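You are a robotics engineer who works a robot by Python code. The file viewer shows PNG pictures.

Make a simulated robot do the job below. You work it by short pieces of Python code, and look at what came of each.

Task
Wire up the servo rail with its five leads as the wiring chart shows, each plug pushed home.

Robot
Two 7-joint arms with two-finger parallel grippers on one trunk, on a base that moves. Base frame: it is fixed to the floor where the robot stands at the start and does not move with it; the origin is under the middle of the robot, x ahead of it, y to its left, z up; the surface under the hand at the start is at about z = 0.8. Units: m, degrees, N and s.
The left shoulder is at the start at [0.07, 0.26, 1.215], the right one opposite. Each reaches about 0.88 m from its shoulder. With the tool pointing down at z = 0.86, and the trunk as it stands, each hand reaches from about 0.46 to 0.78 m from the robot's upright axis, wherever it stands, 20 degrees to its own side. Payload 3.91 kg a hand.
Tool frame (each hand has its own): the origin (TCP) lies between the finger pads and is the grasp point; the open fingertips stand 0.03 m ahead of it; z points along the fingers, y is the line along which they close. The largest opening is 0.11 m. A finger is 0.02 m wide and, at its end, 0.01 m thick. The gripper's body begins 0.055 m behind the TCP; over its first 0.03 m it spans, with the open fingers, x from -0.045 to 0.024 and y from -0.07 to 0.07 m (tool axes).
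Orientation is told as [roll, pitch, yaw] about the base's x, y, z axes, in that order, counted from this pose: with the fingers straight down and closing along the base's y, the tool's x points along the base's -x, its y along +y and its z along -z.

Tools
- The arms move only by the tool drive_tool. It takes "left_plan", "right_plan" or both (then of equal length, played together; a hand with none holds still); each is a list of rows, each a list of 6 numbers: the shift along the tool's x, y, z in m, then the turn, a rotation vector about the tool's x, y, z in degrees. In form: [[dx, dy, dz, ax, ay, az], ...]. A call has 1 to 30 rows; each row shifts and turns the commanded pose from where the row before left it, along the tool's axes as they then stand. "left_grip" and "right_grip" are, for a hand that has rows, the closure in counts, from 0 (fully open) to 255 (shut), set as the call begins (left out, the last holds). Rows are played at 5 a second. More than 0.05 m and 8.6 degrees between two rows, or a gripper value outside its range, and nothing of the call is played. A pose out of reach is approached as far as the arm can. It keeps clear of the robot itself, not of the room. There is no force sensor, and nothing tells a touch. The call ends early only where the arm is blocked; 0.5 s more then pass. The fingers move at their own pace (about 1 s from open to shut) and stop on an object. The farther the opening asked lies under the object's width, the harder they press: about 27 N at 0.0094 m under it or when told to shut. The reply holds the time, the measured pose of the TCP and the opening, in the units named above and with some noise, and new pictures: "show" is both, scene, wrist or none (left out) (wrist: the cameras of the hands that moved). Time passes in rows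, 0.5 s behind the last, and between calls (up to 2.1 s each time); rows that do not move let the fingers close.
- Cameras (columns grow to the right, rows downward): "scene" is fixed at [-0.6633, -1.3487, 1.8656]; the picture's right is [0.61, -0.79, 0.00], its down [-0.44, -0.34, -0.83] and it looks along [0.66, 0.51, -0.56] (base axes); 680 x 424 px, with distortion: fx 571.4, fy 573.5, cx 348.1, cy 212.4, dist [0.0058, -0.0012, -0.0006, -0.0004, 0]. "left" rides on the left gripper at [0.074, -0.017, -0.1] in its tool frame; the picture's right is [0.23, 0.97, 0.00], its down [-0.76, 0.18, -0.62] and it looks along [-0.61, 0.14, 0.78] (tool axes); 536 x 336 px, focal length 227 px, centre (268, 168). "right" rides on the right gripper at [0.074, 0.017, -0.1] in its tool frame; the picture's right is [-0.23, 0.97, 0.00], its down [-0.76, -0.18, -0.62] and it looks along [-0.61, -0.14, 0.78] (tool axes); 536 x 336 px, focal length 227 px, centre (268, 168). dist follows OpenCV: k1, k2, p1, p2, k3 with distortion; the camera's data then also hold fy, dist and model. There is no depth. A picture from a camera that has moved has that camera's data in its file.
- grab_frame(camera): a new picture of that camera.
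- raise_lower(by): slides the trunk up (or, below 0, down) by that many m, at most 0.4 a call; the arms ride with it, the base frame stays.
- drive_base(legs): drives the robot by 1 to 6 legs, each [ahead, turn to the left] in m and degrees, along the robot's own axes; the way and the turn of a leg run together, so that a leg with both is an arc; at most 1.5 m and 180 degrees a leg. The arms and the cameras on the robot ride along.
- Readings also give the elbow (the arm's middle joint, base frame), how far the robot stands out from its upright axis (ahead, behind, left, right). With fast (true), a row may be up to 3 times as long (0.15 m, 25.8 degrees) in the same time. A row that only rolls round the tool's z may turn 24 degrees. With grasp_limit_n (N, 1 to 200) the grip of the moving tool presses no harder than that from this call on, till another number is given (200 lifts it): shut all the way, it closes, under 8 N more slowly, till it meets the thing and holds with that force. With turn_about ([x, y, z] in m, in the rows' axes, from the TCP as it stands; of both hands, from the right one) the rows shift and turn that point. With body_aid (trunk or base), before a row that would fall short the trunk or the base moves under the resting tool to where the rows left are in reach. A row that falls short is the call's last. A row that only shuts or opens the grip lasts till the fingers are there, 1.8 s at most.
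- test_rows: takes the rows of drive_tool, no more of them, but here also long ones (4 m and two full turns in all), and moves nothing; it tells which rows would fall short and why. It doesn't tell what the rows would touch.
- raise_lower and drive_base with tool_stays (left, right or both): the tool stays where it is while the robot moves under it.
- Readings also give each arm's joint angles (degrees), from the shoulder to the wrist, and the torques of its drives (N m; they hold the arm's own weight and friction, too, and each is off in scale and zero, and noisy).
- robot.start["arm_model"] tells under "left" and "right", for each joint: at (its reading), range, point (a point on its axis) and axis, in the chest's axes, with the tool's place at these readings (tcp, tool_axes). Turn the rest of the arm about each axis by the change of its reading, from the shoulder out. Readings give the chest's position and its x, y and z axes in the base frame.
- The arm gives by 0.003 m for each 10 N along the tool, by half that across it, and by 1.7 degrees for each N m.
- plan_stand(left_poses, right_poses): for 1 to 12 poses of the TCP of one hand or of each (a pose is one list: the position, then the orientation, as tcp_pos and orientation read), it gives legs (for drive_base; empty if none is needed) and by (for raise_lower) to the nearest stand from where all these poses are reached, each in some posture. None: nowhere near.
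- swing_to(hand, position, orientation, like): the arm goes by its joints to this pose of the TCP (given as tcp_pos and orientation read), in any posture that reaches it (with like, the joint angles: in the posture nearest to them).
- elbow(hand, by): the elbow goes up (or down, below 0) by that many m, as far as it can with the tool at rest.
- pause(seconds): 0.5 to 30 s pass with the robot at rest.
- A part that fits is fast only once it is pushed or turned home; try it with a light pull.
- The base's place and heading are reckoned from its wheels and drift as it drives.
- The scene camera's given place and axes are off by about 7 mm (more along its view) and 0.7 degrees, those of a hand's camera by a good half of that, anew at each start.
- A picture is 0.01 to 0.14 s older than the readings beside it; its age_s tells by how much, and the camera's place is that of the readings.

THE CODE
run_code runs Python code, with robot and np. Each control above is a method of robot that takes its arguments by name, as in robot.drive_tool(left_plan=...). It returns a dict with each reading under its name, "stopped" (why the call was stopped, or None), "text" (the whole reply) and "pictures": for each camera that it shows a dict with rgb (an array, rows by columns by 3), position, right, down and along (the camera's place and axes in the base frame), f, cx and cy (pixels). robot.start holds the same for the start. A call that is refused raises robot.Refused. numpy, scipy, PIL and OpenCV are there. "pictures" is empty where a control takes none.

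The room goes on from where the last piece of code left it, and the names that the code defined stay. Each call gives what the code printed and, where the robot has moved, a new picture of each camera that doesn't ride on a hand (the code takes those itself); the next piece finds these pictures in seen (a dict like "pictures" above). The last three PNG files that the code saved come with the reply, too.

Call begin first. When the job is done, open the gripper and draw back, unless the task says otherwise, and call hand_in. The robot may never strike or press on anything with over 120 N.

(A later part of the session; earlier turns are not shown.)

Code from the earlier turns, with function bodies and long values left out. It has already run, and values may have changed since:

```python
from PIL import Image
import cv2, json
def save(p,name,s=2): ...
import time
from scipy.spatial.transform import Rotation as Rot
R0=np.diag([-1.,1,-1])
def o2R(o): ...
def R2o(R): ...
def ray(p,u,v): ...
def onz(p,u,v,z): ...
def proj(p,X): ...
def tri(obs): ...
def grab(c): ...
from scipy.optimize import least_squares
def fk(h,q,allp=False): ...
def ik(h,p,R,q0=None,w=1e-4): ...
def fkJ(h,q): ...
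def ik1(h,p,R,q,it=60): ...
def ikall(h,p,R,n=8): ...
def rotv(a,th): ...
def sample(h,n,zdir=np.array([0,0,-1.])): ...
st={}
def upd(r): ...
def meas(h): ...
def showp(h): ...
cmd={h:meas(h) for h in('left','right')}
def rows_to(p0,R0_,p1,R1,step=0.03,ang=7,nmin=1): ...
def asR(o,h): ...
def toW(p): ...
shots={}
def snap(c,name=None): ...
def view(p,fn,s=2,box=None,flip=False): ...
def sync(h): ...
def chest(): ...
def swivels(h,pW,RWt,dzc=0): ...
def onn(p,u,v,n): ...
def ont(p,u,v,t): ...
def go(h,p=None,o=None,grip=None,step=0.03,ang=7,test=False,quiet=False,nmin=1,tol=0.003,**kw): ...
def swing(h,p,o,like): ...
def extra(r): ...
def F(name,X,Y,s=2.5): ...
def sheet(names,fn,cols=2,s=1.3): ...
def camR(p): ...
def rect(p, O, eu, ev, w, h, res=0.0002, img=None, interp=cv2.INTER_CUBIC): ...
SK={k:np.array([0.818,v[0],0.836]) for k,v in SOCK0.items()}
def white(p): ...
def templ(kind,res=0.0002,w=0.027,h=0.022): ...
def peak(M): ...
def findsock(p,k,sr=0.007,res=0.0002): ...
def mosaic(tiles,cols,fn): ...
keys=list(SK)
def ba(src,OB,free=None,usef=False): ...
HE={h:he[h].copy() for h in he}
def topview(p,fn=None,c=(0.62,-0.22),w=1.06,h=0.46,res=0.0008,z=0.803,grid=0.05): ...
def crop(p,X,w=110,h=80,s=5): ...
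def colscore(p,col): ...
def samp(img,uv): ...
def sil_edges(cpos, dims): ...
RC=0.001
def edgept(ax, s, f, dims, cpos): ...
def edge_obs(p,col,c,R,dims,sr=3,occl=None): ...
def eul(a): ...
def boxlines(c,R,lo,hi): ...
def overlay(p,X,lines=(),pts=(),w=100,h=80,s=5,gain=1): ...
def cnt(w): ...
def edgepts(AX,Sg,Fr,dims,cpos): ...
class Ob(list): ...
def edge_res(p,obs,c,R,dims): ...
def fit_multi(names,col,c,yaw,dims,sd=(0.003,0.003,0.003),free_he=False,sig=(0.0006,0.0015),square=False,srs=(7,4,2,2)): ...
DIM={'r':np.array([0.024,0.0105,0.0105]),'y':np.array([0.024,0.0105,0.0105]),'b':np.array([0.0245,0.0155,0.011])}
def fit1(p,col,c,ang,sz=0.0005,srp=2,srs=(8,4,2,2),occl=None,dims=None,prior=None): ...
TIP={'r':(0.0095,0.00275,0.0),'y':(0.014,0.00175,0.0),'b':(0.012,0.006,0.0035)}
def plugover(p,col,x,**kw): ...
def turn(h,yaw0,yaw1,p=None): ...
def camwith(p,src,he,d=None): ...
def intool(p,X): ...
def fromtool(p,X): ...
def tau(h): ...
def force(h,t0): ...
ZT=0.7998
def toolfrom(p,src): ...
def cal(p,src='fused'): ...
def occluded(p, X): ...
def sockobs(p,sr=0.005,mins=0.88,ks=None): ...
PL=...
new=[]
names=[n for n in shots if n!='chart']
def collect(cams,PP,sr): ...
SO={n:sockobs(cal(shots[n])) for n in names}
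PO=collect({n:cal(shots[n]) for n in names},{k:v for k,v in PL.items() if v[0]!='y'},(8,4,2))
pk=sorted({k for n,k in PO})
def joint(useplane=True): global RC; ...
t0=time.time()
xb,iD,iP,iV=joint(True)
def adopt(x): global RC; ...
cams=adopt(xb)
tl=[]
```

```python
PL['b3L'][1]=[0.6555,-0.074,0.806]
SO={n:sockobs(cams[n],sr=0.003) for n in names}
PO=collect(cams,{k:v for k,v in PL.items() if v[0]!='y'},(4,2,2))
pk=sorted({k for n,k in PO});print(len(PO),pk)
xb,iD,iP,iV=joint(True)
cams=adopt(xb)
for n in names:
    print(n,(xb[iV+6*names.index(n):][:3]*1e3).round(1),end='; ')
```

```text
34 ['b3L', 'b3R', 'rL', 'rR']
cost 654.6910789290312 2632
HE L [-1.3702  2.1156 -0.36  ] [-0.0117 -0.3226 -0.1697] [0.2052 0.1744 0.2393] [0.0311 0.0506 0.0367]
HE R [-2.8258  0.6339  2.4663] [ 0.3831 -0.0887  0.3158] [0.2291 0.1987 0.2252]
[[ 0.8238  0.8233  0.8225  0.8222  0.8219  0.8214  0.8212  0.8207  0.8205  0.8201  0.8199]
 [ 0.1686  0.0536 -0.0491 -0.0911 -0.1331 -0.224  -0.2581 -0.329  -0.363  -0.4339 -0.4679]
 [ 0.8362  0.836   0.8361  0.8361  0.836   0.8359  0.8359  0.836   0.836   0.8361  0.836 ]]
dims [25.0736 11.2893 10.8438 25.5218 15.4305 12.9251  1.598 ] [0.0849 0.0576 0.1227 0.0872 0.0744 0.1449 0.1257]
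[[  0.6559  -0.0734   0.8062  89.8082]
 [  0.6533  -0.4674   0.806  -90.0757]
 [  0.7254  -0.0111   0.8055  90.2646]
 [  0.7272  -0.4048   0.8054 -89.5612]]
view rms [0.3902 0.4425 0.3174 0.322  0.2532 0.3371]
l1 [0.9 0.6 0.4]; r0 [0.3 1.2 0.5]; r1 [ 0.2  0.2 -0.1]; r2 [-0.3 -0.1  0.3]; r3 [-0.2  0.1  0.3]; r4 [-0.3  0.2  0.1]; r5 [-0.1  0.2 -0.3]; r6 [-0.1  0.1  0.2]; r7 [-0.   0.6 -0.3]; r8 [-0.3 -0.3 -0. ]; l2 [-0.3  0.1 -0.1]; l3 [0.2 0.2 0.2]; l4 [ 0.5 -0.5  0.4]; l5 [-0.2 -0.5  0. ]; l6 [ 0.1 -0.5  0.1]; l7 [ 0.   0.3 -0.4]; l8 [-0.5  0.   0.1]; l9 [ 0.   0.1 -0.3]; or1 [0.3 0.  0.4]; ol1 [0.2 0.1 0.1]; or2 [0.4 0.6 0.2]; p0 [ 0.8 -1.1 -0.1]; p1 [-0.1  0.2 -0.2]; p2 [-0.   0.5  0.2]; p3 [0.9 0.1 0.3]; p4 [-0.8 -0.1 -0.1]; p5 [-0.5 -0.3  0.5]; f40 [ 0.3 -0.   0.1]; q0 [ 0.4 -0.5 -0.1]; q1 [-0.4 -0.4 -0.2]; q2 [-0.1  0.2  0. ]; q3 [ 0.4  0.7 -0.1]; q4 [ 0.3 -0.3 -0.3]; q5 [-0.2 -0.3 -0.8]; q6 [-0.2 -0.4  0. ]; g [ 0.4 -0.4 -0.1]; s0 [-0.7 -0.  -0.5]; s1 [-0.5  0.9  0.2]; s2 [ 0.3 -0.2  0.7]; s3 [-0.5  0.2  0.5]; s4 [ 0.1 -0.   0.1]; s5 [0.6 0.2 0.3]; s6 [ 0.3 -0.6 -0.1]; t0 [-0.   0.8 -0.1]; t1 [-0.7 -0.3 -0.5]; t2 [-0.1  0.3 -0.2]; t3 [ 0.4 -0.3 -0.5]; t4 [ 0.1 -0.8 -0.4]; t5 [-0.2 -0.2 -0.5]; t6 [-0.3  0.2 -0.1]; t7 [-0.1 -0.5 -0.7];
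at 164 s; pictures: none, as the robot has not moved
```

```python
DIM['r']=np.array([0.0251,0.0112,0.011]);DIM['y']=DIM['r'].copy();DIM['b']=np.array([0.0255,0.0154,0.0128]);RC=0.0016
ZP={'r':0.8055,'y':0.8055,'b':0.8061};RY=-0.35
def grip(h,c,**kw):
    r=upd(robot.drive_tool(**{h+'_plan':[[0]*6],h+'_grip':int(c)},**kw));ex=extra(r)
    print(h,'width',st[h+'_gripper_width'],ex if ex else '')
go('left',[0.7254,-0.0111,0.87],[0,0,-89.75],grip=cnt(0.03),quiet=True)
go('left',[0.7254,-0.0111,0.8315],None,step=0.015)
p=cal(snap('left','g0'));x,no,rms=fit1(p,'r',[0.7254,-0.0111,ZP['r']],[0,0,90],occl=occluded);print(x,no,rms,intool(p,x[:3]))
grip('left',255)
p1=cal(snap('left','g1'))
go('left',[0.7254,-0.0111,0.85],None,step=0.01)
p2=cal(snap('left','g2'))
mosaic([overlay(q,fromtool(q,[0,0,0.02]),w=120,h=110,s=4) for q in(p,p1,p2)],3,'a.png')
```

```text
left at [ 0.725  -0.0109  0.831 ] [ -0.2   0.  -89.9] err mm [-0.4  0.2 -0.5] [-0.   0.2 -0.1] w 0.0303 q [  83    0 -128   60  -54   12   67]
[ 0.7263 -0.0106  0.8056 -0.2727 -0.3203 90.2712] 57 0.10898172317907091 [0.0002 0.0006 0.0257]
left width 0.011 
left at [ 0.7251 -0.0116  0.8498] [ -0.2   0.  -89.9] err mm [-0.3 -0.5 -0.2] [-0.   0.2 -0.1] w 0.011 q [  85    0 -126   63  -55   11   68]
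at 169 s; pictures: scene, a.png
```

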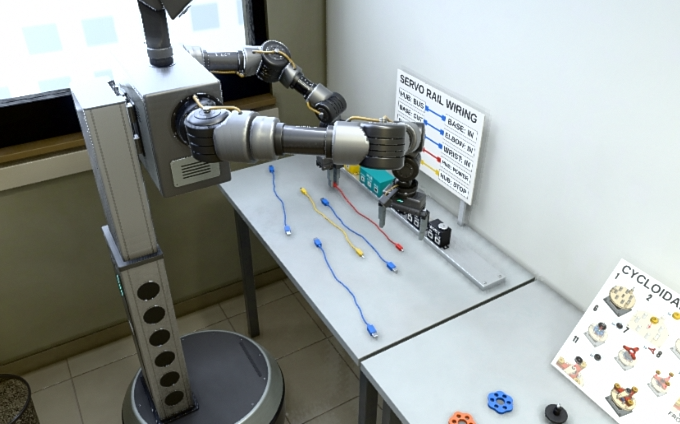

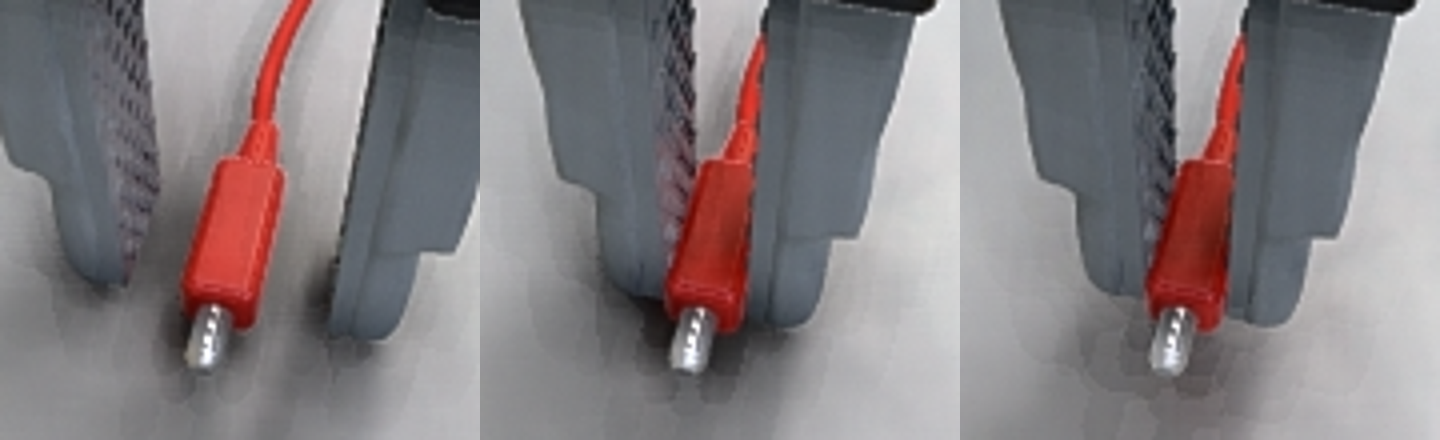

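```python
go('left',[0.755,0.205,0.845],None,step=0.015,quiet=True)
go('left',[0.762,0.20,0.845],[0,0,-180],ang=5,quiet=True)
go('left',[0.762,0.20,0.8325],None,step=0.006)
p1=cal(snap('left'))
grip('left',cnt(0.03))
p2=cal(snap('left'))
go('left',[0.755,0.20,0.90],None,step=0.02,quiet=True)
p3=cal(snap('left'))
go('left',[0.72,0.12,1.0],[0,0,-100],quiet=True)
go('left',[0.70,0.08,1.02],[0,0,-20],quiet=True)
p4=cal(snap('left'))
mosaic([overlay(q,[0.762,0.2,0.806],w=120,h=110,s=4) for q in(p1,p2,p3)],3,'a.png');topview(p4,'b.png',c=(0.7,0.0),w=0.64,h=0.3,res=0.0005)
```

```text
left at [0.7613 0.1987 0.8326] [  -0.2   -0.1 -179.9] err mm [-0.7 -1.3  0.1] [0.2 0.1 0.1] w 0.0109 q [  82   20 -126   56  -53   14  -46]
left width 0.03
at 185 s; pictures: scene, a.png, b.png
```

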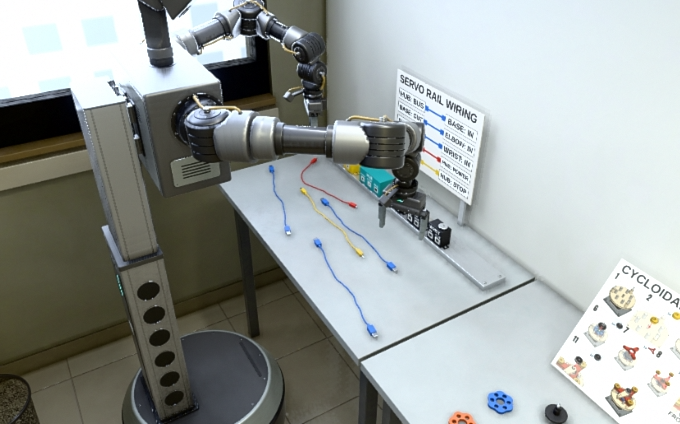

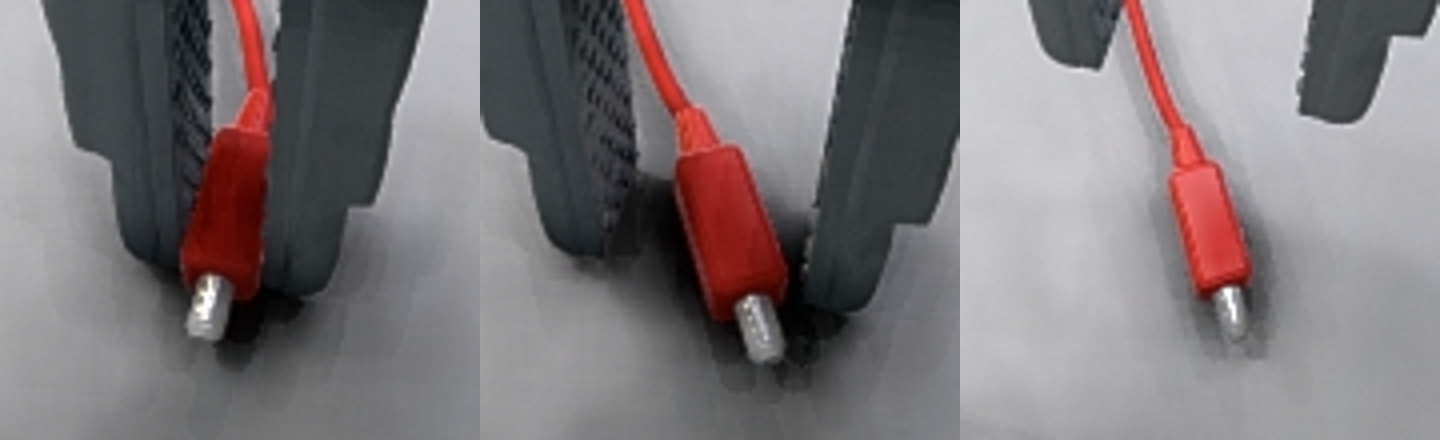

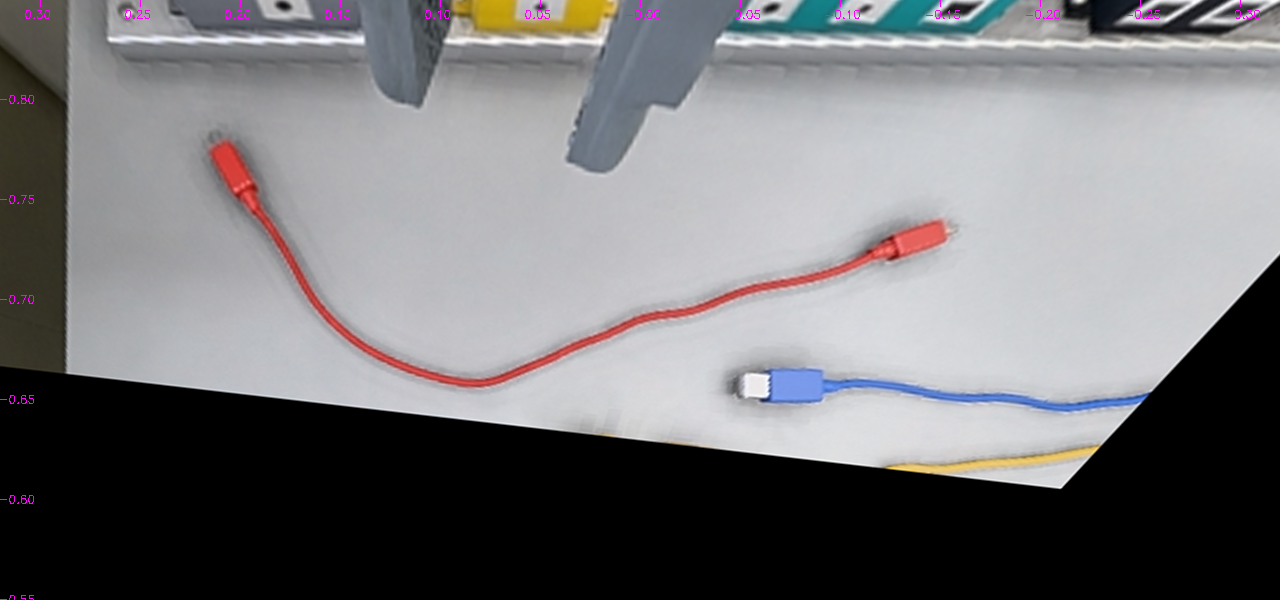

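```python
def blobs(p,col,c,w=0.12,h=0.12,res=0.0005,z=0.807):
    A=rect(p,[c[0],c[1],z],[0,-1,0],[-1,0,0],w,h,res,img=colscore(p,col))
    if col=='r': G=rect(p,[c[0],c[1],z],[0,-1,0],[-1,0,0],w,h,res).astype(float);A=A*(G[...,1]<0.6*G[...,0])
    if col=='y': G=rect(p,[c[0],c[1],z],[0,-1,0],[-1,0,0],w,h,res).astype(float);A=A*(G[...,1]>0.6*G[...,0])
    M=(A>50).astype(np.uint8);k=int(0.009/res)|1
    O=cv2.morphologyEx(M,cv2.MORPH_OPEN,cv2.getStructuringElement(cv2.MORPH_ELLIPSE,(k,k)))
    n,lab=cv2.connectedComponents(O);out=[]
    tw=lambda j,i:np.stack([c[0]+h/2-(j+.5)*res,c[1]+w/2-(i+.5)*res],-1)
    rest=tw(*np.nonzero(M&~cv2.dilate(O,np.ones((5,5),np.uint8))))
    for l in range(1,n):
        P=tw(*np.nonzero(lab==l))
        if len(P)*res*res<1.5e-4: continue
        m=P.mean(0);e=np.linalg.eigh(np.cov(P.T))[1][:,1]
        D=rest-m;al=D@e;la=abs(D@[-e[1],e[0]]);s=(abs(al)<0.03)&(la<0.006)
        if s.any() and al[s].mean()>0: e=-e
        out.append((m,np.degrees(np.arctan2(e[1],e[0]))))
    out.sort(key=lambda o:np.linalg.norm(o[0]-c[:2]));return out
def measure(h,col,c,yaw=None,name='m',show=None):
    p=cal(snap(h,name))
    if yaw is None:
        m,yaw=blobs(p,col,np.array(c[:2]))[0];c=m;srs=(6,4,2,2)
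    else: srs=(5,3,2,2)
    x,no,rms=fit1(p,col,[c[0],c[1],ZP[col]],[0,0,yaw],sz=0.0004,srs=srs,occl=occluded)
    print('plug',x,no,round(rms,2),'in tool',(intool(p,x[:3])*1e3).round(2))
    if show: Image.fromarray(plugover(p,col,x,w=130,h=110,s=4)).save(show)
    return x,p
def dirv(yaw): return np.array([np.cos(np.radians(yaw)),np.sin(np.radians(yaw)),0])
print(blobs(p4,'r',np.array([0.733,-0.14])))
go('left',[0.728,-0.125,0.90],[0,0,-75],quiet=True,grip=cnt(0.04))
go('left',[0.733,-0.135,0.86],None,quiet=True)
x,p=measure('left','r',[0.733,-0.14],show='a.png');showp('left')
```

```text
[(array([ 0.7283, -0.1335]), np.float64(-70.82909888789993))]
plug [  0.728   -0.1351   0.8055  -1.8923   0.304  -71.9726] 62 0.11 in tool [ 1.99 -3.1  55.07]
left [ 0.7318 -0.1368  0.86  ] [ -0.1   0.  -74.6] w 0.0399 q [81.2, -21.3, -131.4, 33.8, -59.6, 25.4, 80.8]
at 188 s; pictures: scene, a.png
```

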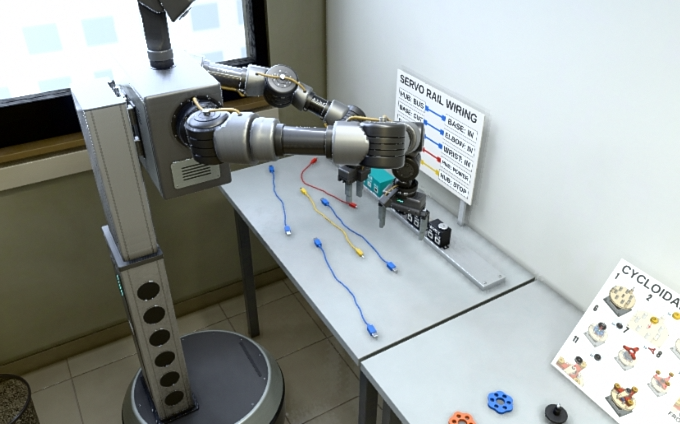

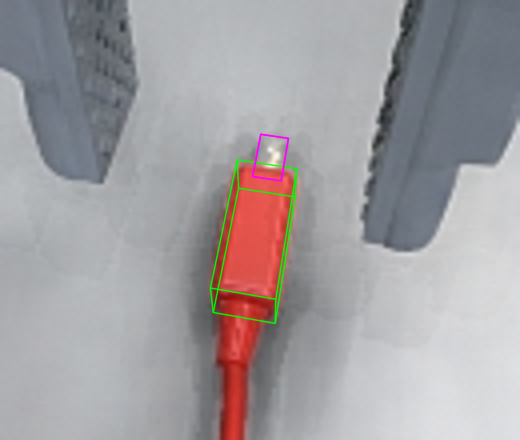

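```python
BACK=0.005
tp=np.r_[x[:2],0.8315]-dirv(x[5])*BACK
if go('left',tp,[0,0,x[5]],test=True):
    go('left',tp,[0,0,x[5]],step=0.012,grip=cnt(0.03))
    x,p=measure('left','r',x,x[5],'g0')
    grip('left',255);p1=cal(snap('left','g1'))
    go('left',tp+[0,0,0.015],None,step=0.01,quiet=True)
    go('left',[0.772,-0.055,0.845],[0,0,-15],step=0.012,ang=5)
    p2=cal(snap('left','g2'))
    go('left',[0.772,-0.055,0.8325],None,step=0.006,quiet=True)
    grip('left',cnt(0.03))
    go('left',[0.765,-0.055,0.90],None,step=0.02,quiet=True)
    go('left',[0.68,0.08,1.02],[0,0,-20],quiet=True)
    p4=cal(snap('left'))
    mosaic([overlay(q,fromtool(q,[-0.01,0,0.02]),w=120,h=110,s=4) for q in(p,p1,p2)],3,'a.png');topview(p4,'b.png',c=(0.7,0.0),w=0.64,h=0.3,res=0.0005)
```

```text
every row is in reach
left at [ 0.7256 -0.13    0.8317] [ -0.2   0.  -71.9] err mm [-0.8  0.3  0.2] [-0.1  0.2  0.1] w 0.0298 q [  76  -22 -134   29  -58   25   82]
plug [  0.7284  -0.1349   0.8055  -0.4865   0.052  -72.0342] 62 0.15 in tool [-5.5   1.41 27.05]
left width 0.011 
left at [ 0.7705 -0.0536  0.8453] [  0.   -0.1 -14.8] err mm [-1.5  1.4  0.3] [-0.  -0.1  0.2] w 0.0109 q [  76  -17 -131   20  -61   28  125]
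left width 0.0299
at 199 s; pictures: scene, a.png, b.png
```

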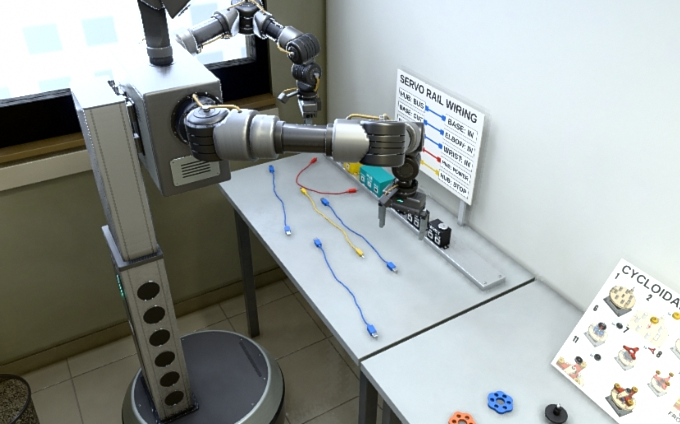

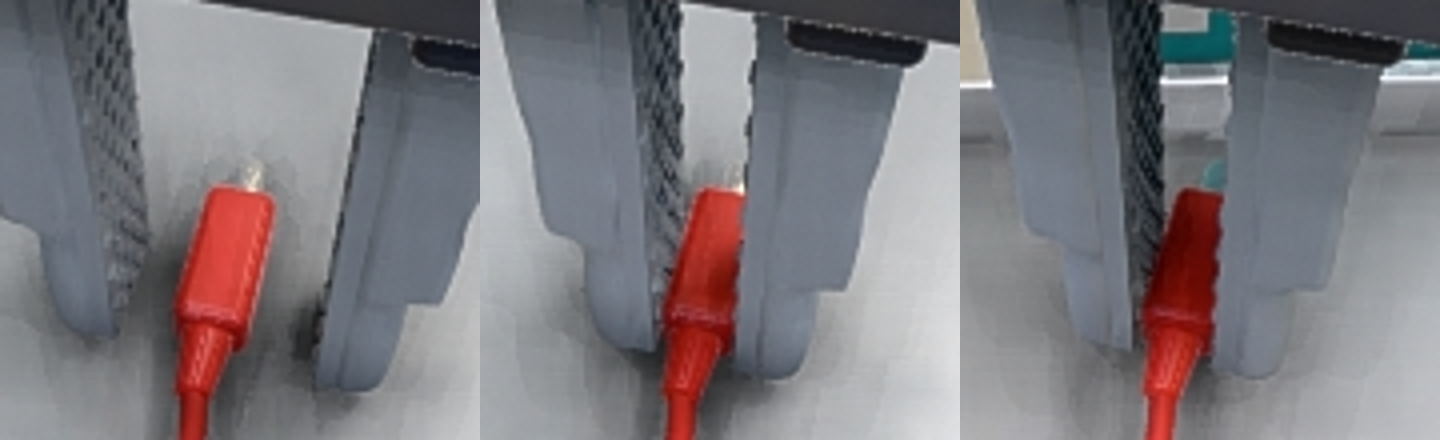

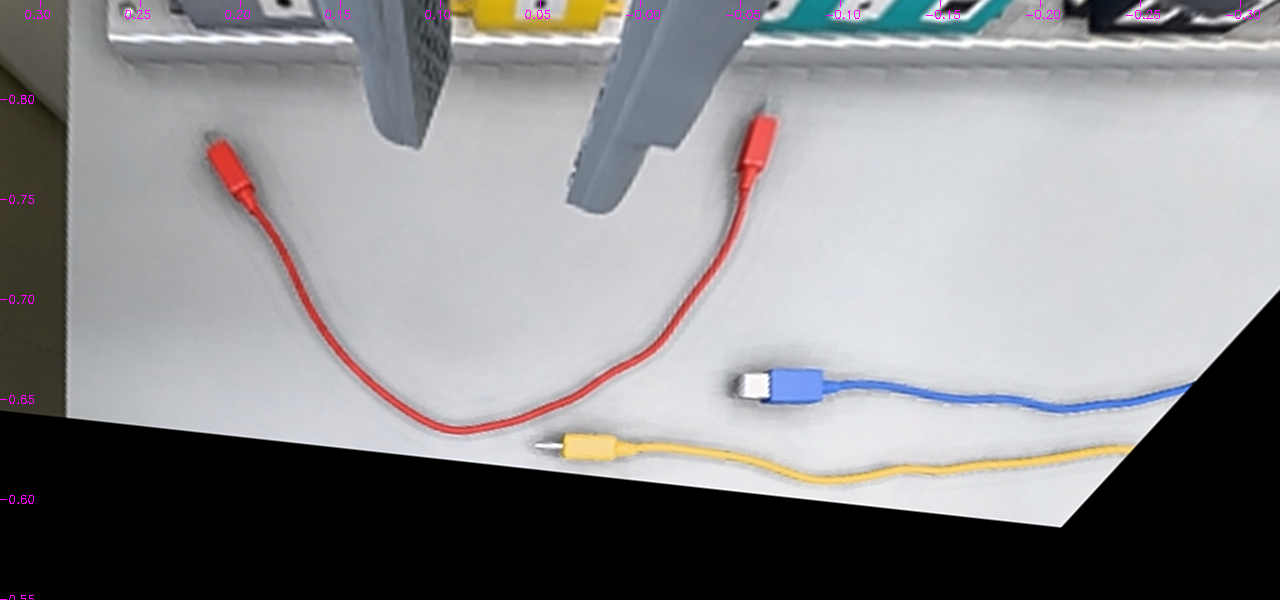

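```python
def margin(h,pW,yaw,dn=0,dz=0,dt=0,q7=140):
    c,C=chest();c=c+[dn,dt,dz];p=C.T@(np.array(pW)-c);R=C.T@o2R([0,0,yaw]);best=None
    for q0 in ([85,10,-115,70,-62,5,q7],[85,-5,-125,50,-62,15,q7]):
        q,e,mg=ik1(h,p,R,q0,70)
        if e<1e-3 and (best is None or mg>best[0]): best=(mg,q)
    return '%2d(e%3d,w%3d)'%(best[0],best[1][3],best[1][6]) if best else '     --      '
for dn,dz in[(0,0),(0,-0.08),(0.04,0),(0.04,-0.06),(0.07,0),(0.07,-0.06)]:
    print('dn',dn,'dz',dz)
    for n in(0.76,0.812):
        print('  R',n,[margin('right',[n,t,0.862],0,dn,dz) for t in(-0.091,-0.133,-0.224,-0.434)],'L',[margin('left',[n,t,0.862],0,dn,dz) for t in(-0.091,-0.049,0.054,0.169)])
    print('  picks',margin('right',[0.656,-0.078,0.832],90,dn,dz,q7=60),margin('right',[0.52,-0.26,0.832],100,dn,dz,q7=60),margin('right',[0.475,-0.15,0.832],80,dn,dz,q7=60),margin('left',[0.475,-0.15,0.832],-100,dn,dz,q7=60))
```

```text
dn 0 dz 0
  R 0.76 ['     --      ', ' 8(e 31,w143)', '19(e 49,w140)', '23(e 56,w125)'] L [' 4(e 27,w147)', '13(e 36,w142)', '20(e 54,w140)', '22(e 59,w132)']
  R 0.812 ['     --      ', '     --      ', '     --      ', '14(e 26,w119)'] L ['     --      ', '     --      ', ' 9(e 24,w137)', '20(e 30,w123)']
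  picks 12(e 60,w 73) 23(e112,w 80) 20(e110,w118)  9(e 95,w 99)
dn 0 dz -0.08
  R 0.76 [' 5(e 35,w149)', '14(e 46,w149)', '17(e 61,w148)', '20(e 67,w131)'] L ['10(e 42,w149)', '15(e 51,w150)', '18(e 65,w148)', '20(e 70,w139)']
  R 0.812 ['     --      ', '     --      ', '16(e 34,w137)', '19(e 41,w120)'] L ['     --      ', ' 0(e 26,w150)', '18(e 40,w136)', '19(e 46,w128)']
  picks 14(e 73,w 84) 20(e123,w 90) 20(e121,w129)  8(e106,w109)
dn 0.04 dz 0
  R 0.76 [' 9(e 40,w147)', '16(e 51,w149)', '18(e 65,w149)', '23(e 71,w131)'] L ['14(e 47,w149)', '16(e 56,w150)', '19(e 69,w148)', '22(e 73,w139)']
  R 0.812 ['     --      ', ' 5(e 25,w147)', '19(e 43,w138)', '22(e 51,w122)'] L [' 1(e 23,w153)', '10(e 30,w142)', '20(e 48,w138)', '22(e 54,w130)']
  picks 14(e 72,w 82) 21(e119,w 87) 18(e115,w126)  7(e100,w106)
dn 0.04 dz -0.06
  R 0.76 ['12(e 52,w155)', '14(e 61,w156)', '16(e 73,w155)', '21(e 78,w136)'] L ['13(e 57,w156)', '14(e 65,w157)', '17(e 77,w154)', '20(e 81,w144)']
  R 0.812 [' 0(e 27,w152)', '10(e 36,w145)', '18(e 54,w144)', '20(e 60,w127)'] L [' 6(e 32,w147)', '15(e 42,w145)', '18(e 58,w144)', '20(e 63,w135)']
  picks 15(e 81,w 90) 15(e128,w 96) 17(e124,w135)  6(e109,w115)
dn 0.07 dz 0
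  R 0.76 ['13(e 54,w154)', '14(e 62,w155)', '17(e 75,w154)', '23(e 80,w135)'] L ['13(e 59,w155)', '15(e 66,w156)', '18(e 78,w153)', '22(e 82,w144)']
  R 0.812 [' 3(e 29,w147)', '13(e 41,w144)', '19(e 57,w144)', '23(e 63,w128)'] L [' 9(e 36,w145)', '17(e 46,w145)', '20(e 61,w144)', '22(e 66,w136)']
  picks 15(e 79,w 88) 19(e124,w 93) 17(e119,w133)  5(e104,w112)
dn 0.07 dz -0.06
  R 0.76 ['10(e 63,w161)', ' 9(e 71,w162)', '11(e 82,w160)', '21(e 87,w140)'] L [' 9(e 67,w162)', ' 9(e 74,w162)', '12(e 85,w159)', '20(e 89,w149)']
  R 0.812 [' 8(e 41,w150)', '15(e 52,w151)', '17(e 66,w150)', '21(e 71,w133)'] L ['13(e 48,w151)', '15(e 57,w152)', '18(e 69,w150)', '20(e 74,w141)']
  picks 15(e 88,w 95) 10(e133,w103) 14(e128,w143)  3(e112,w121)
at 199 s; pictures: none, as the robot has not moved
```

```python
go('right',[0.66,-0.40,0.97],[0,-10,15],quiet=True,grip=0);go('left',[0.66,0.05,0.97],[0,-10,-20],quiet=True,grip=0)
print(st['robot x, y, heading'],chest()[0])
r=upd(robot.drive_base(legs=[[0.07,0]]));print(extra(r),st['robot x, y, heading'],chest()[0]);upd(robot.pause(seconds=1))
sync('left');sync('right');showp('left');showp('right')
def localize(p,sr=0.004,sig=(0.0005,0.0005,0.0004,0.0006,0.0006,0.0006),ks=None,verbose=False):
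    p=cal(p);ob=sockobs(p,sr,ks=ks);sig=np.array(sig)
    if not ob: return p,None,ob
    def f(d):
        q=camwith(p,'fused',HE[p['hand']],d)
        return np.r_[d/sig,np.ravel([(proj(q,SK[k])-uv)/0.1 for k,uv,s in ob])]
    s=least_squares(f,np.zeros(6),x_scale=1e-3,loss='soft_l1',f_scale=3)
    if verbose: print([o[0] for o in ob],'d',(s.x[:3]*1e3).round(2),np.degrees(s.x[3:]).round(2),'res',(s.fun[6:]*0.1).round(2))
    return camwith(p,'fused',HE[p['hand']],s.x),s.x,ob
loc=[]
for h,ps in(('right',[([0.73,-0.38,0.90],[0,-15,15]),([0.74,-0.28,0.89],[0,-20,15]),([0.75,-0.43,0.89],[0,-15,25])]),('left',[([0.72,0.0,0.90],[0,-15,-20]),([0.73,0.09,0.89],[0,-20,-20]),([0.73,-0.05,0.89],[0,-20,-20])])):
    for pp,o in ps:
        go(h,pp,o,quiet=True,tol=0.005);p=snap(h);q,d,ob=localize(p,0.007,(0.005,0.005,0.005,0.005,0.0006,0.005),verbose=True);loc.append((p,ob))
        print('   cmd err',((cal(p)['T'][0]-cmd[h][0])*1e3).round(1),np.degrees(Rot.from_matrix(cal(p)['T'][1]@cmd[h][1].T).as_rotvec()).round(2))
    if h=='right': go('right',[0.70,-0.43,0.95],[0,0,20],quiet=True)
```

```text
right at [ 0.6598 -0.397   0.9694] [ -0.7 -10.1  14.6] err mm [-0.2  3.  -0.6] [-0.6 -0.3 -0.5] w 0.1102 q [  93   44 -108  108  -68  -11  138]
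[0.0965, -0.14, -21.2] [ 0.1404 -0.1     1.2989]
[] [0.1573, -0.1695, -21.2] [ 0.2084 -0.0994  1.2999]
left [0.728  0.0482 0.9709] [  0.   -9.9 -19.7] w 0.1099 q [95.3, 22.5, -113.1, 106.2, -63.9, -9.8, 152.7]
right [ 0.7283 -0.3993  0.9699] [ -0.1 -10.1  14.8] w 0.1102 q [92.1, 43.8, -108.2, 107.5, -66.9, -11.2, 137.1]
['bin', 'bout', 'win'] d [ 0.15 -0.32 -0.47] [-0.01  0.    0.  ] res [ 0.    0.08 -0.   -0.13  0.    0.04]
   cmd err [0.5 0.1 0.8] [-0.36  0.22 -0.41]
['ein', 'eout', 'bin', 'win', 'wout'] d [-1.08 -0.59 -0.06] [ 0.03  0.   -0.09] res [-0.05 -0.01  0.06 -0.01 -0.    0.03 -0.04  0.01  0.02 -0.02]
   cmd err [ 1.7  0.2 -0.4] [-0.13  0.1  -0.01]
['bin', 'bout', 'win'] d [-0.72 -0.21  0.17] [ 0.07  0.   -0.08] res [-0.01  0.    0.02  0.   -0.   -0.01]
   cmd err [ 0.4 -0.5  0.7] [-0.16 -0.1  -0.07]
['sup', 'hpow', 'hstop'] d [-0.11 -0.73 -0.33] [-0.03  0.   -0.09] res [-0.    0.01  0.01 -0.1  -0.01  0.09]
   cmd err [-0.3  2.1  0.5] [ 0.06  0.28 -0.03]
['stop'] d [-0.21 -1.    0.13] [-0.   -0.   -0.01] res [-0.  0.]
   cmd err [ 0.1  0.6 -1.1] [ 0.35  0.14 -0.06]
['hpow', 'hstop', 'hbus'] d [-0.07 -0.88 -0.02] [ 0.18 -0.   -0.1 ] res [ 0.01  0.   -0.02  0.03  0.01 -0.03]
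   cmd err [-0.8  1.1  0.1] [ 0.16  0.16 -0.08]
at 215 s; pictures: scene
```

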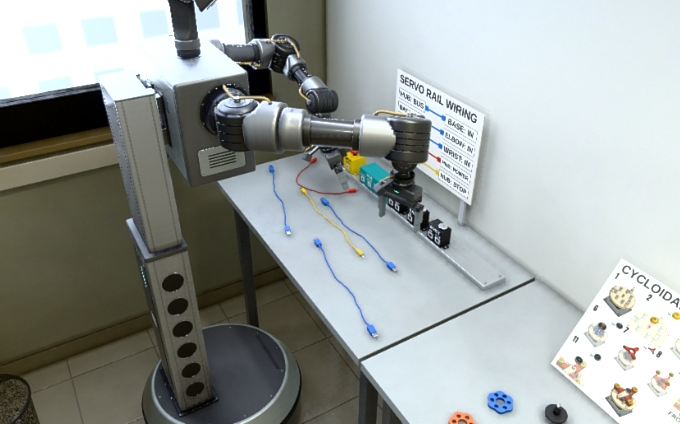

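```python
for k in SK: SK[k]=SK[k]+[0.00013-SK[k][1]*0.0012,0.0006,0]
RY=-0.29
cmd['right']=(cmd['right'][0]+[0.0005,0,0.0002],eul([-0.2,0.05,-0.12])@cmd['right'][1])
cmd['left']=(cmd['left'][0]+[-0.0003,0.001,0],eul([0.15,0.15,0])@cmd['left'][1])
go('left',[0.70,0.0,0.97],[0,0,-25],quiet=True);go('left',[0.68,0.24,1.0],[0,0,-25],quiet=True)
def hover(h,col,c,yaw,flip=False,w=0.03,zs=0.89):
    ty=yaw+(180 if flip else 0);tp=np.r_[c[:2],0]-dirv(yaw)*(0 if flip else BACK)
    go(h,tp+[0,0,zs],[0,0,ty],quiet=True,grip=cnt(w),ang=8.5)
    go(h,tp+[0,0,0.85],None,quiet=True,step=0.02)
    x,p=measure(h,col,c,None,show='a.png');return x,p
go('right',[0.68,-0.25,0.93],[0,0,60],quiet=True)
x,p=hover('right','b',[0.656,-0.073],89.8);showp('right');view(p,'b.png',2,flip=True)
```

```text
plug [ 0.6559 -0.0735  0.8062  0.2052  0.0074 89.9535] 69 0.15 in tool [-5.26  0.13 43.91]
right [ 0.6559 -0.0779  0.8494] [ 0.3 -0.1 89.7] w 0.0308 q [80.2, -7.3, -116.7, 81.2, -63.4, -5.7, 89.4]
at 224 s; pictures: scene, a.png, b.png
```

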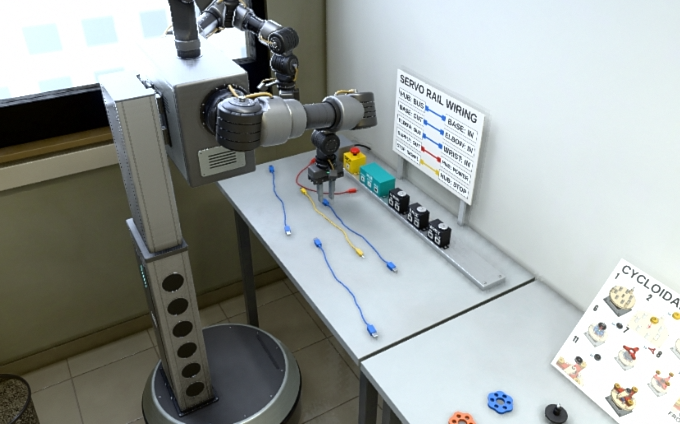

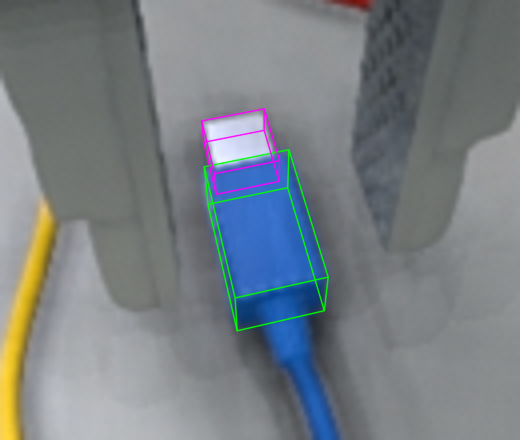

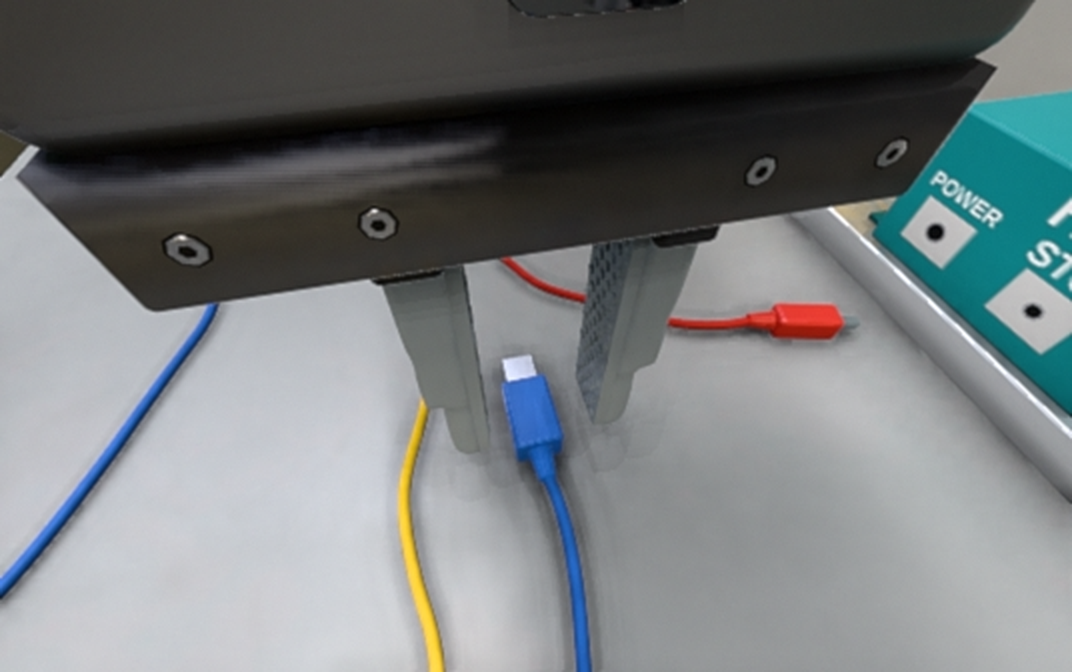

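```python
def inhand(p,col,x0,sx=(0.002,0.0004,0.0003,0.7,1.5,0.5),srs=(3,2),show=None):
    # x: plug centre in tool frame + roll,pitch,yaw against the tool
    P,R=p['T'];x0=np.array(x0,float);x=x0.copy();dims=DIM[col];sx=np.array(sx)
    pose=lambda x:(P+R@x[:3],R@R0@eul(x[3:]))
    def occ(p,X):
        c=intool(p,p['position']);xx=intool(p,X);w=p['w'];Q=c+np.linspace(0.3,1,120)[:,None]*(xx-c);ay=abs(Q[:,1]);s=np.sign(c[1])
        return bool(((abs(Q[:,0])<0.0115)&(Q[:,1]*s>w/2-0.0012)&(Q[:,2]<0.03)&(Q[:,2]>-0.05)).any())
    for sr in srs:
        ob=edge_obs(p,col,*pose(x),dims,sr,occ)
        # the far side's upper edge lies against the pad: keep it too, it is still a colour edge
        no=len(ob)
        def f(x):
            r=edge_res(p,ob,*pose(x),dims)/0.5;r=np.sign(r)*np.sqrt(np.log1p(r**2/2)*2)
            return np.r_[r,(x-x0)/sx]
        s=least_squares(f,x,x_scale=[1e-3]*3+[1]*3,max_nfev=15);x=s.x
    print('inhand',(x[:3]*1e3).round(2),x[3:].round(2),no,round(float(np.sqrt(np.mean(s.fun[:no]**2))*0.5),2))
    return x
def handpose(p,x):
    P,R=p['T'];return np.r_[P+R@x[:3],Rot.from_matrix(R@R0@eul(x[3:])).as_euler('xyz',degrees=True)]
HELD={}
def take(h,col,x,zg=0.8315,back=None):
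    back=BACK if back is None else back
    tp=np.r_[x[:2],zg]-dirv(x[5])*back
    go(h,tp,[0,0,x[5]],step=0.01,quiet=True)
    x,p=measure(h,col,x,x[5],'g0');c=intool(p,x[:3])
    if abs(c[1])>0.0008:
        go(h,cmd[h][0]+p['T'][1]@[0,c[1],0],None,quiet=True);x,p=measure(h,col,x,x[5],'g0');c=intool(p,x[:3])
    xs,no,rms=fit1(p,col,x[:3],x[3:],sz=0.003,srs=(2,2),occl=occluded);cs=intool(p,xs[:3]);print(' by size alone',(cs*1e3).round(2))
    Rr=Rot.from_matrix((p['T'][1]@R0).T@eul(x[3:])).as_euler('xyz',degrees=True);print(' rel',Rr.round(2))
    grip(h,255);p1=cal(snap(h,'g1'))
    x0=np.r_[c[0],0,c[2],0,Rr[1]*0.5,0];xi=inhand(p1,col,x0)
    go(h,cmd[h][0]+[0,0,0.02],None,step=0.01,quiet=True);p2=cal(snap(h,'g2'));xi=inhand(p2,col,x0)
    HELD[h]=dict(col=col,x0=x0,x=xi)
    mosaic([plugover(p,col,x,w=90,h=90,s=5),plugover(p2,col,handpose(p2,xi),w=90,h=90,s=5),overlay(p2,handpose(p2,xi)[:3],w=90,h=90,s=5)],3,'a.png')
take('right','b',x)
```

```text
plug [ 0.6561 -0.0735  0.8063  0.0652  0.4904 90.2047] 69 0.17 in tool [-4.94 -0.23 24.72]
 by size alone [-4.62 -0.14 24.2 ]
 rel [-0.14  0.56  0.38]
right width 0.0149 
inhand [-4.37  0.13 24.71] [-0.21  0.07  0.36] 35 0.17
inhand [-4.34  0.15 24.74] [-0.11  0.55  0.6 ] 35 0.19
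at 226 s; pictures: scene, a.png
```

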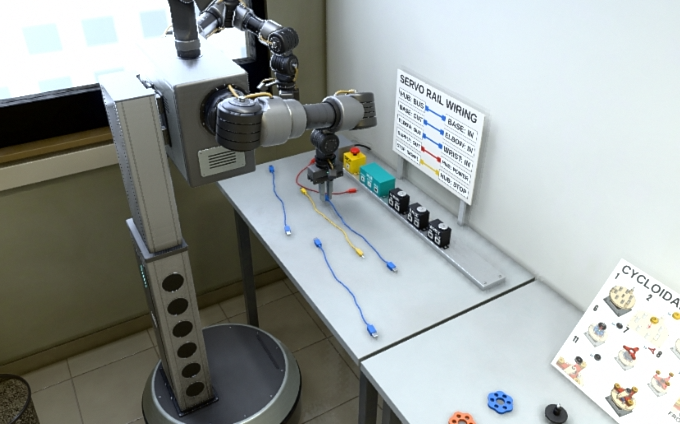

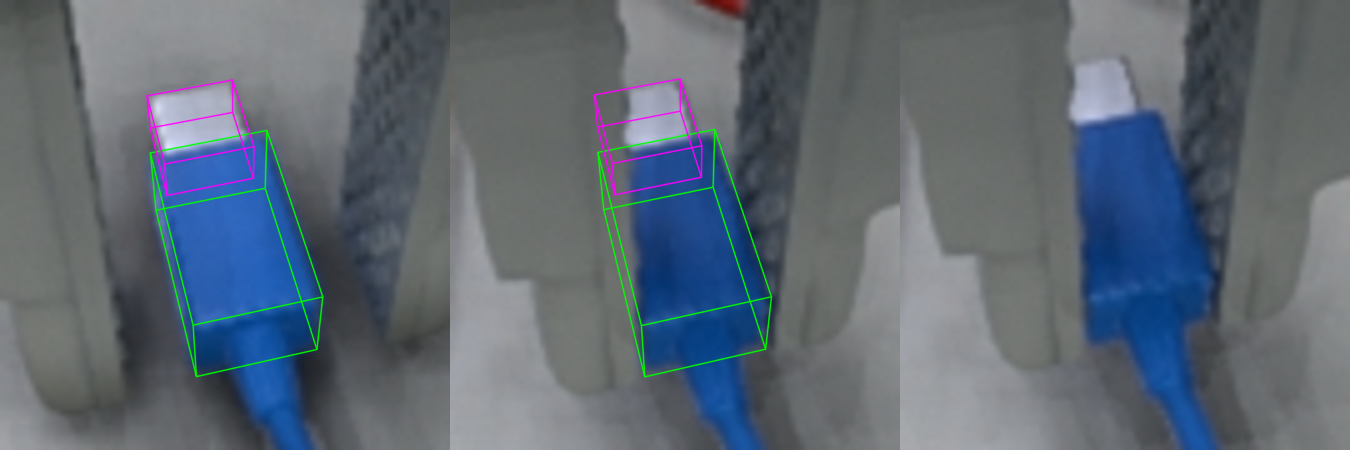

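```python
NV=dirv(RY);TV=dirv(RY+90)
def state(h,k,refit=True,verbose=False,show=None,ks=None):
    H=HELD[h];col=H['col']
    p,d,ob=localize(snap(h,'s'),0.003,ks=[q for q in SK if q!=k and q not in USED] if ks is None else ks,verbose=verbose)
    if refit: H['x']=inhand(p,col,H['x0']) if verbose else quietly(inhand,p,col,H['x0'])
    x=handpose(p,H['x']);R=eul(x[3:]);tip=x[:3]+R[:,0]*(DIM[col][0]/2+TIP[col][0])
    e=tip-SK[k];e=np.array([e@NV,e@TV,e[2]]);tc=p['T'][0]-cmd[h][0]
    print(k,'tip depth,side,up mm',(e*1e3).round(2),'ang',(x[3:]-[0,0,RY]).round(1),'nobs',len(ob),'lag',(tc*1e3).round(1),'inhand',(H['x'][:3]*1e3).round(1),H['x'][3:].round(1))
    if show:
        ls=[q+((255,255,0),) for q in boxlines(SK[k],eul([0,0,RY]),[0,-0.011,-0.009],[0,0.011,0.009])]
        dm=DIM[col];l,a,b=TIP[col]
        ls+=boxlines(x[:3],R,-dm/2,dm/2)+[q+((255,0,255),) for q in boxlines(x[:3],R,[dm[0]/2,-a,-b],[dm[0]/2+l,a,b])]
        mosaic([overlay(p,tip-NV*0.008,ls,w=110,h=100,s=5,gain=1.3),overlay(p,tip-NV*0.008,w=110,h=100,s=5,gain=1.3)],2,show)
    return e,x,p
import io,contextlib
def quietly(f,*a,**k):
    with contextlib.redirect_stdout(io.StringIO()): return f(*a,**k)
USED=set()
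def target_tcp(h,k,depth):
    H=HELD[h];col=H['col'];R=o2R([0,0,RY])
    return SK[k]+NV*(depth-DIM[col][0]/2-TIP[col][0])-R@H['x'][:3]
def nudge(h,dn=0,dt=0,dz=0,**kw): go(h,cmd[h][0]+NV*dn+TV*dt+[0,0,dz],None,quiet=True,tol=0.02,**kw)
def align(h,k,depth,n=3,tol=0.00025,show='a.png'):
    for i in range(n+1):
        e,x,p=state(h,k,show=show)
        if i==n or (abs(e[1:]).max()<tol and abs(e[0]-depth)<0.001): break
        nudge(h,depth-e[0],-e[1],-e[2])
    return e,x,p
go('right',[0.70,-0.11,0.865],[0,0,45],step=0.012,ang=5,quiet=True)
go('right',target_tcp('right','hbus',-0.03),[0,0,RY],step=0.012,ang=5,quiet=True)
go('right',target_tcp('right','hbus',-0.012),None,step=0.006)
e,x,p=state('right','hbus',verbose=True,show='a.png');view(p,'b.png',2,flip=True)
```

```text
right at [ 0.7809 -0.1306  0.8611] [ 0.   0.  -0.1] err mm [-0.2  1.8  0.3] [0.  0.  0.2] w 0.015 q [  76   -4 -102   51  -72   -4  146]
['hpow', 'ein', 'eout', 'bin', 'bout'] d [ 0.15 -0.58  0.2 ] [-0.01 -0.   -0.1 ] res [-0.04  0.06  0.07  0.02  0.07 -0.03  0.03 -0.03 -0.17 -0.03]
inhand [-4.59  0.31 24.76] [-0.09  0.74  0.65] 35 0.23
hbus tip depth,side,up mm [-11.98   1.97   0.11] ang [-0.1  0.8  0.7] nobs 5 lag [-0.2  1.5  0.5] inhand [-4.6  0.3 24.8] [-0.1  0.7  0.6]
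at 232 s; pictures: scene, a.png, b.png
```

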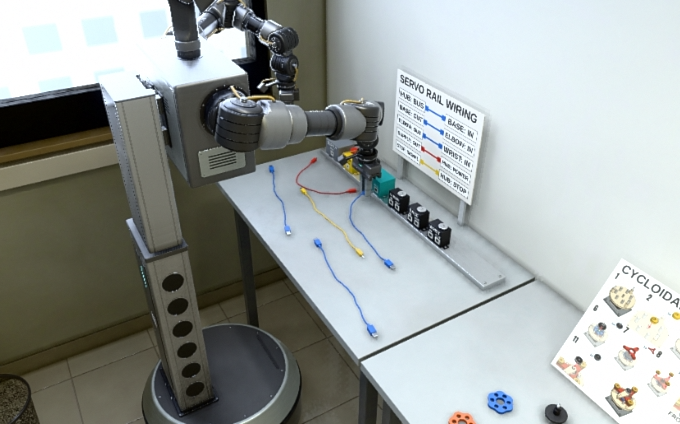

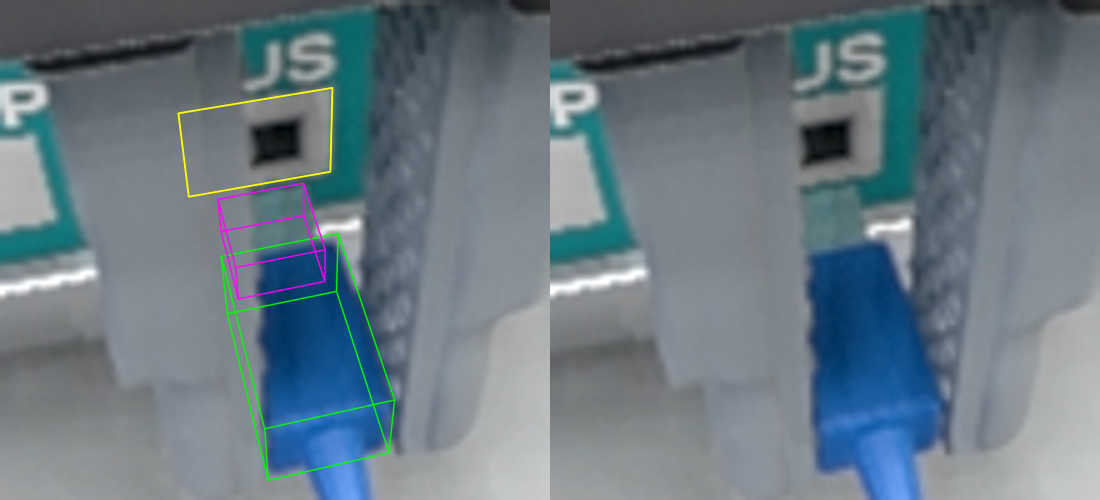

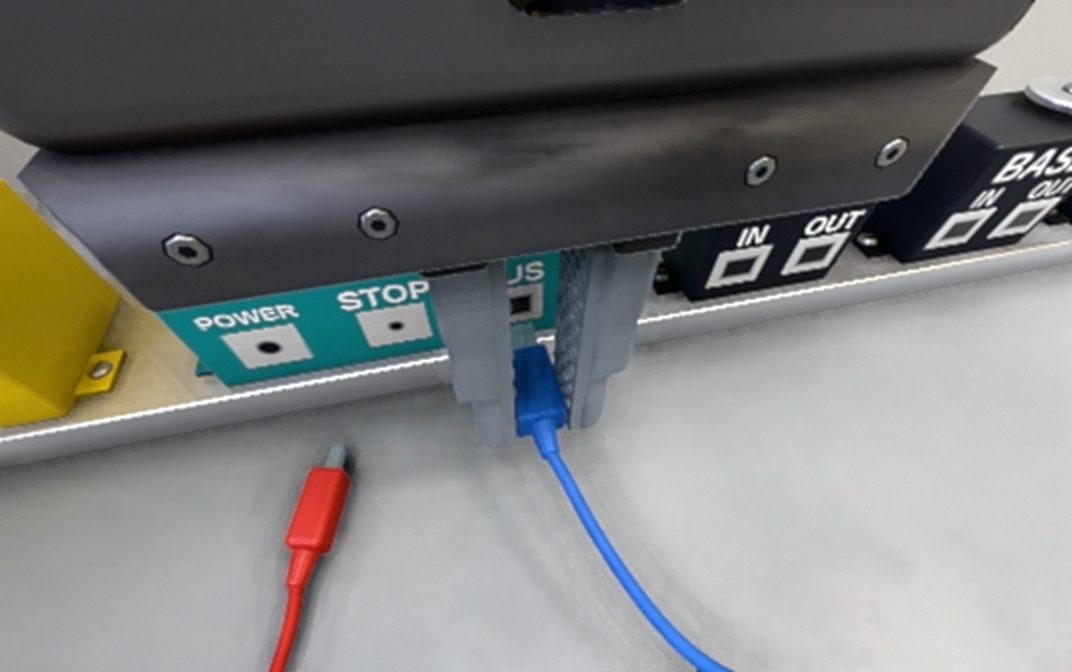

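```python
inhand.__defaults__=((0.002,0.00025,0.0003,0.4,1.0,0.2),(3,2),None)
e,x,p=align('right','hbus',-0.003,show='a.png')
t0=tau('right')
for i in range(4):
    nudge('right',0.002);e,x,p=state('right','hbus',show='b.png');Fv=force('right',t0);print('   F',Fv.round(1))
    if abs(Fv[0])>10: break
```

```text
hbus tip depth,side,up mm [-12.04   1.69   0.18] ang [-0.1  0.5  0.2] nobs 5 lag [-0.2  1.5  0.5] inhand [-4.5  0.3 24.8] [-0.1  0.5  0.1]
hbus tip depth,side,up mm [-3.06 -0.48  0.88] ang [-0.1  0.3  0.1] nobs 5 lag [-0.4  1.1  1.2] inhand [-4.7  0.2 24.8] [-0.1  0.2  0.1]
hbus tip depth,side,up mm [-2.75 -0.35 -0.25] ang [-0.1  0.2  0.2] nobs 4 lag [-0.1  0.7  0.9] inhand [-4.6  0.2 24.8] [-0.1  0.2  0.1]
hbus tip depth,side,up mm [-3.35  0.03 -0.49] ang [-0.1  0.2  0.2] nobs 4 lag [-0.5  0.7  0.4] inhand [-4.6  0.2 24.7] [-0.1  0.2  0.1]
hbus tip depth,side,up mm [-1.15  0.77  0.13] ang [-0.1  0.1  0.2] nobs 4 lag [-0.3  1.5  1. ] inhand [-4.6  0.2 24.7] [-0.1  0.1  0.1]
   F [ 0.5 -0.9  0.9]
hbus tip depth,side,up mm [0.33 0.05 0.59] ang [-0.1 -0.   0.2] nobs 4 lag [-0.9  0.8  1.4] inhand [-4.7  0.2 24.7] [-0.1 -0.   0.1]
   F [ 1.  -1.  -0.3]
hbus tip depth,side,up mm [ 1.49 -0.03  0.73] ang [ 0.  -0.1  0.1] nobs 4 lag [-1.6  0.8  1.5] inhand [-4.7  0.1 24.7] [-0.  -0.2 -0. ]
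   F [ 3.7  0.2 -0.5]
hbus tip depth,side,up mm [2.71 0.04 0.76] ang [ 0.  -0.2  0.1] nobs 4 lag [-2.4  0.9  1.5] inhand [-4.7  0.1 24.7] [ 0.  -0.4 -0. ]
   F [ 4.9 -0.4  0.5]
at 236 s; pictures: scene, a.png, b.png
```

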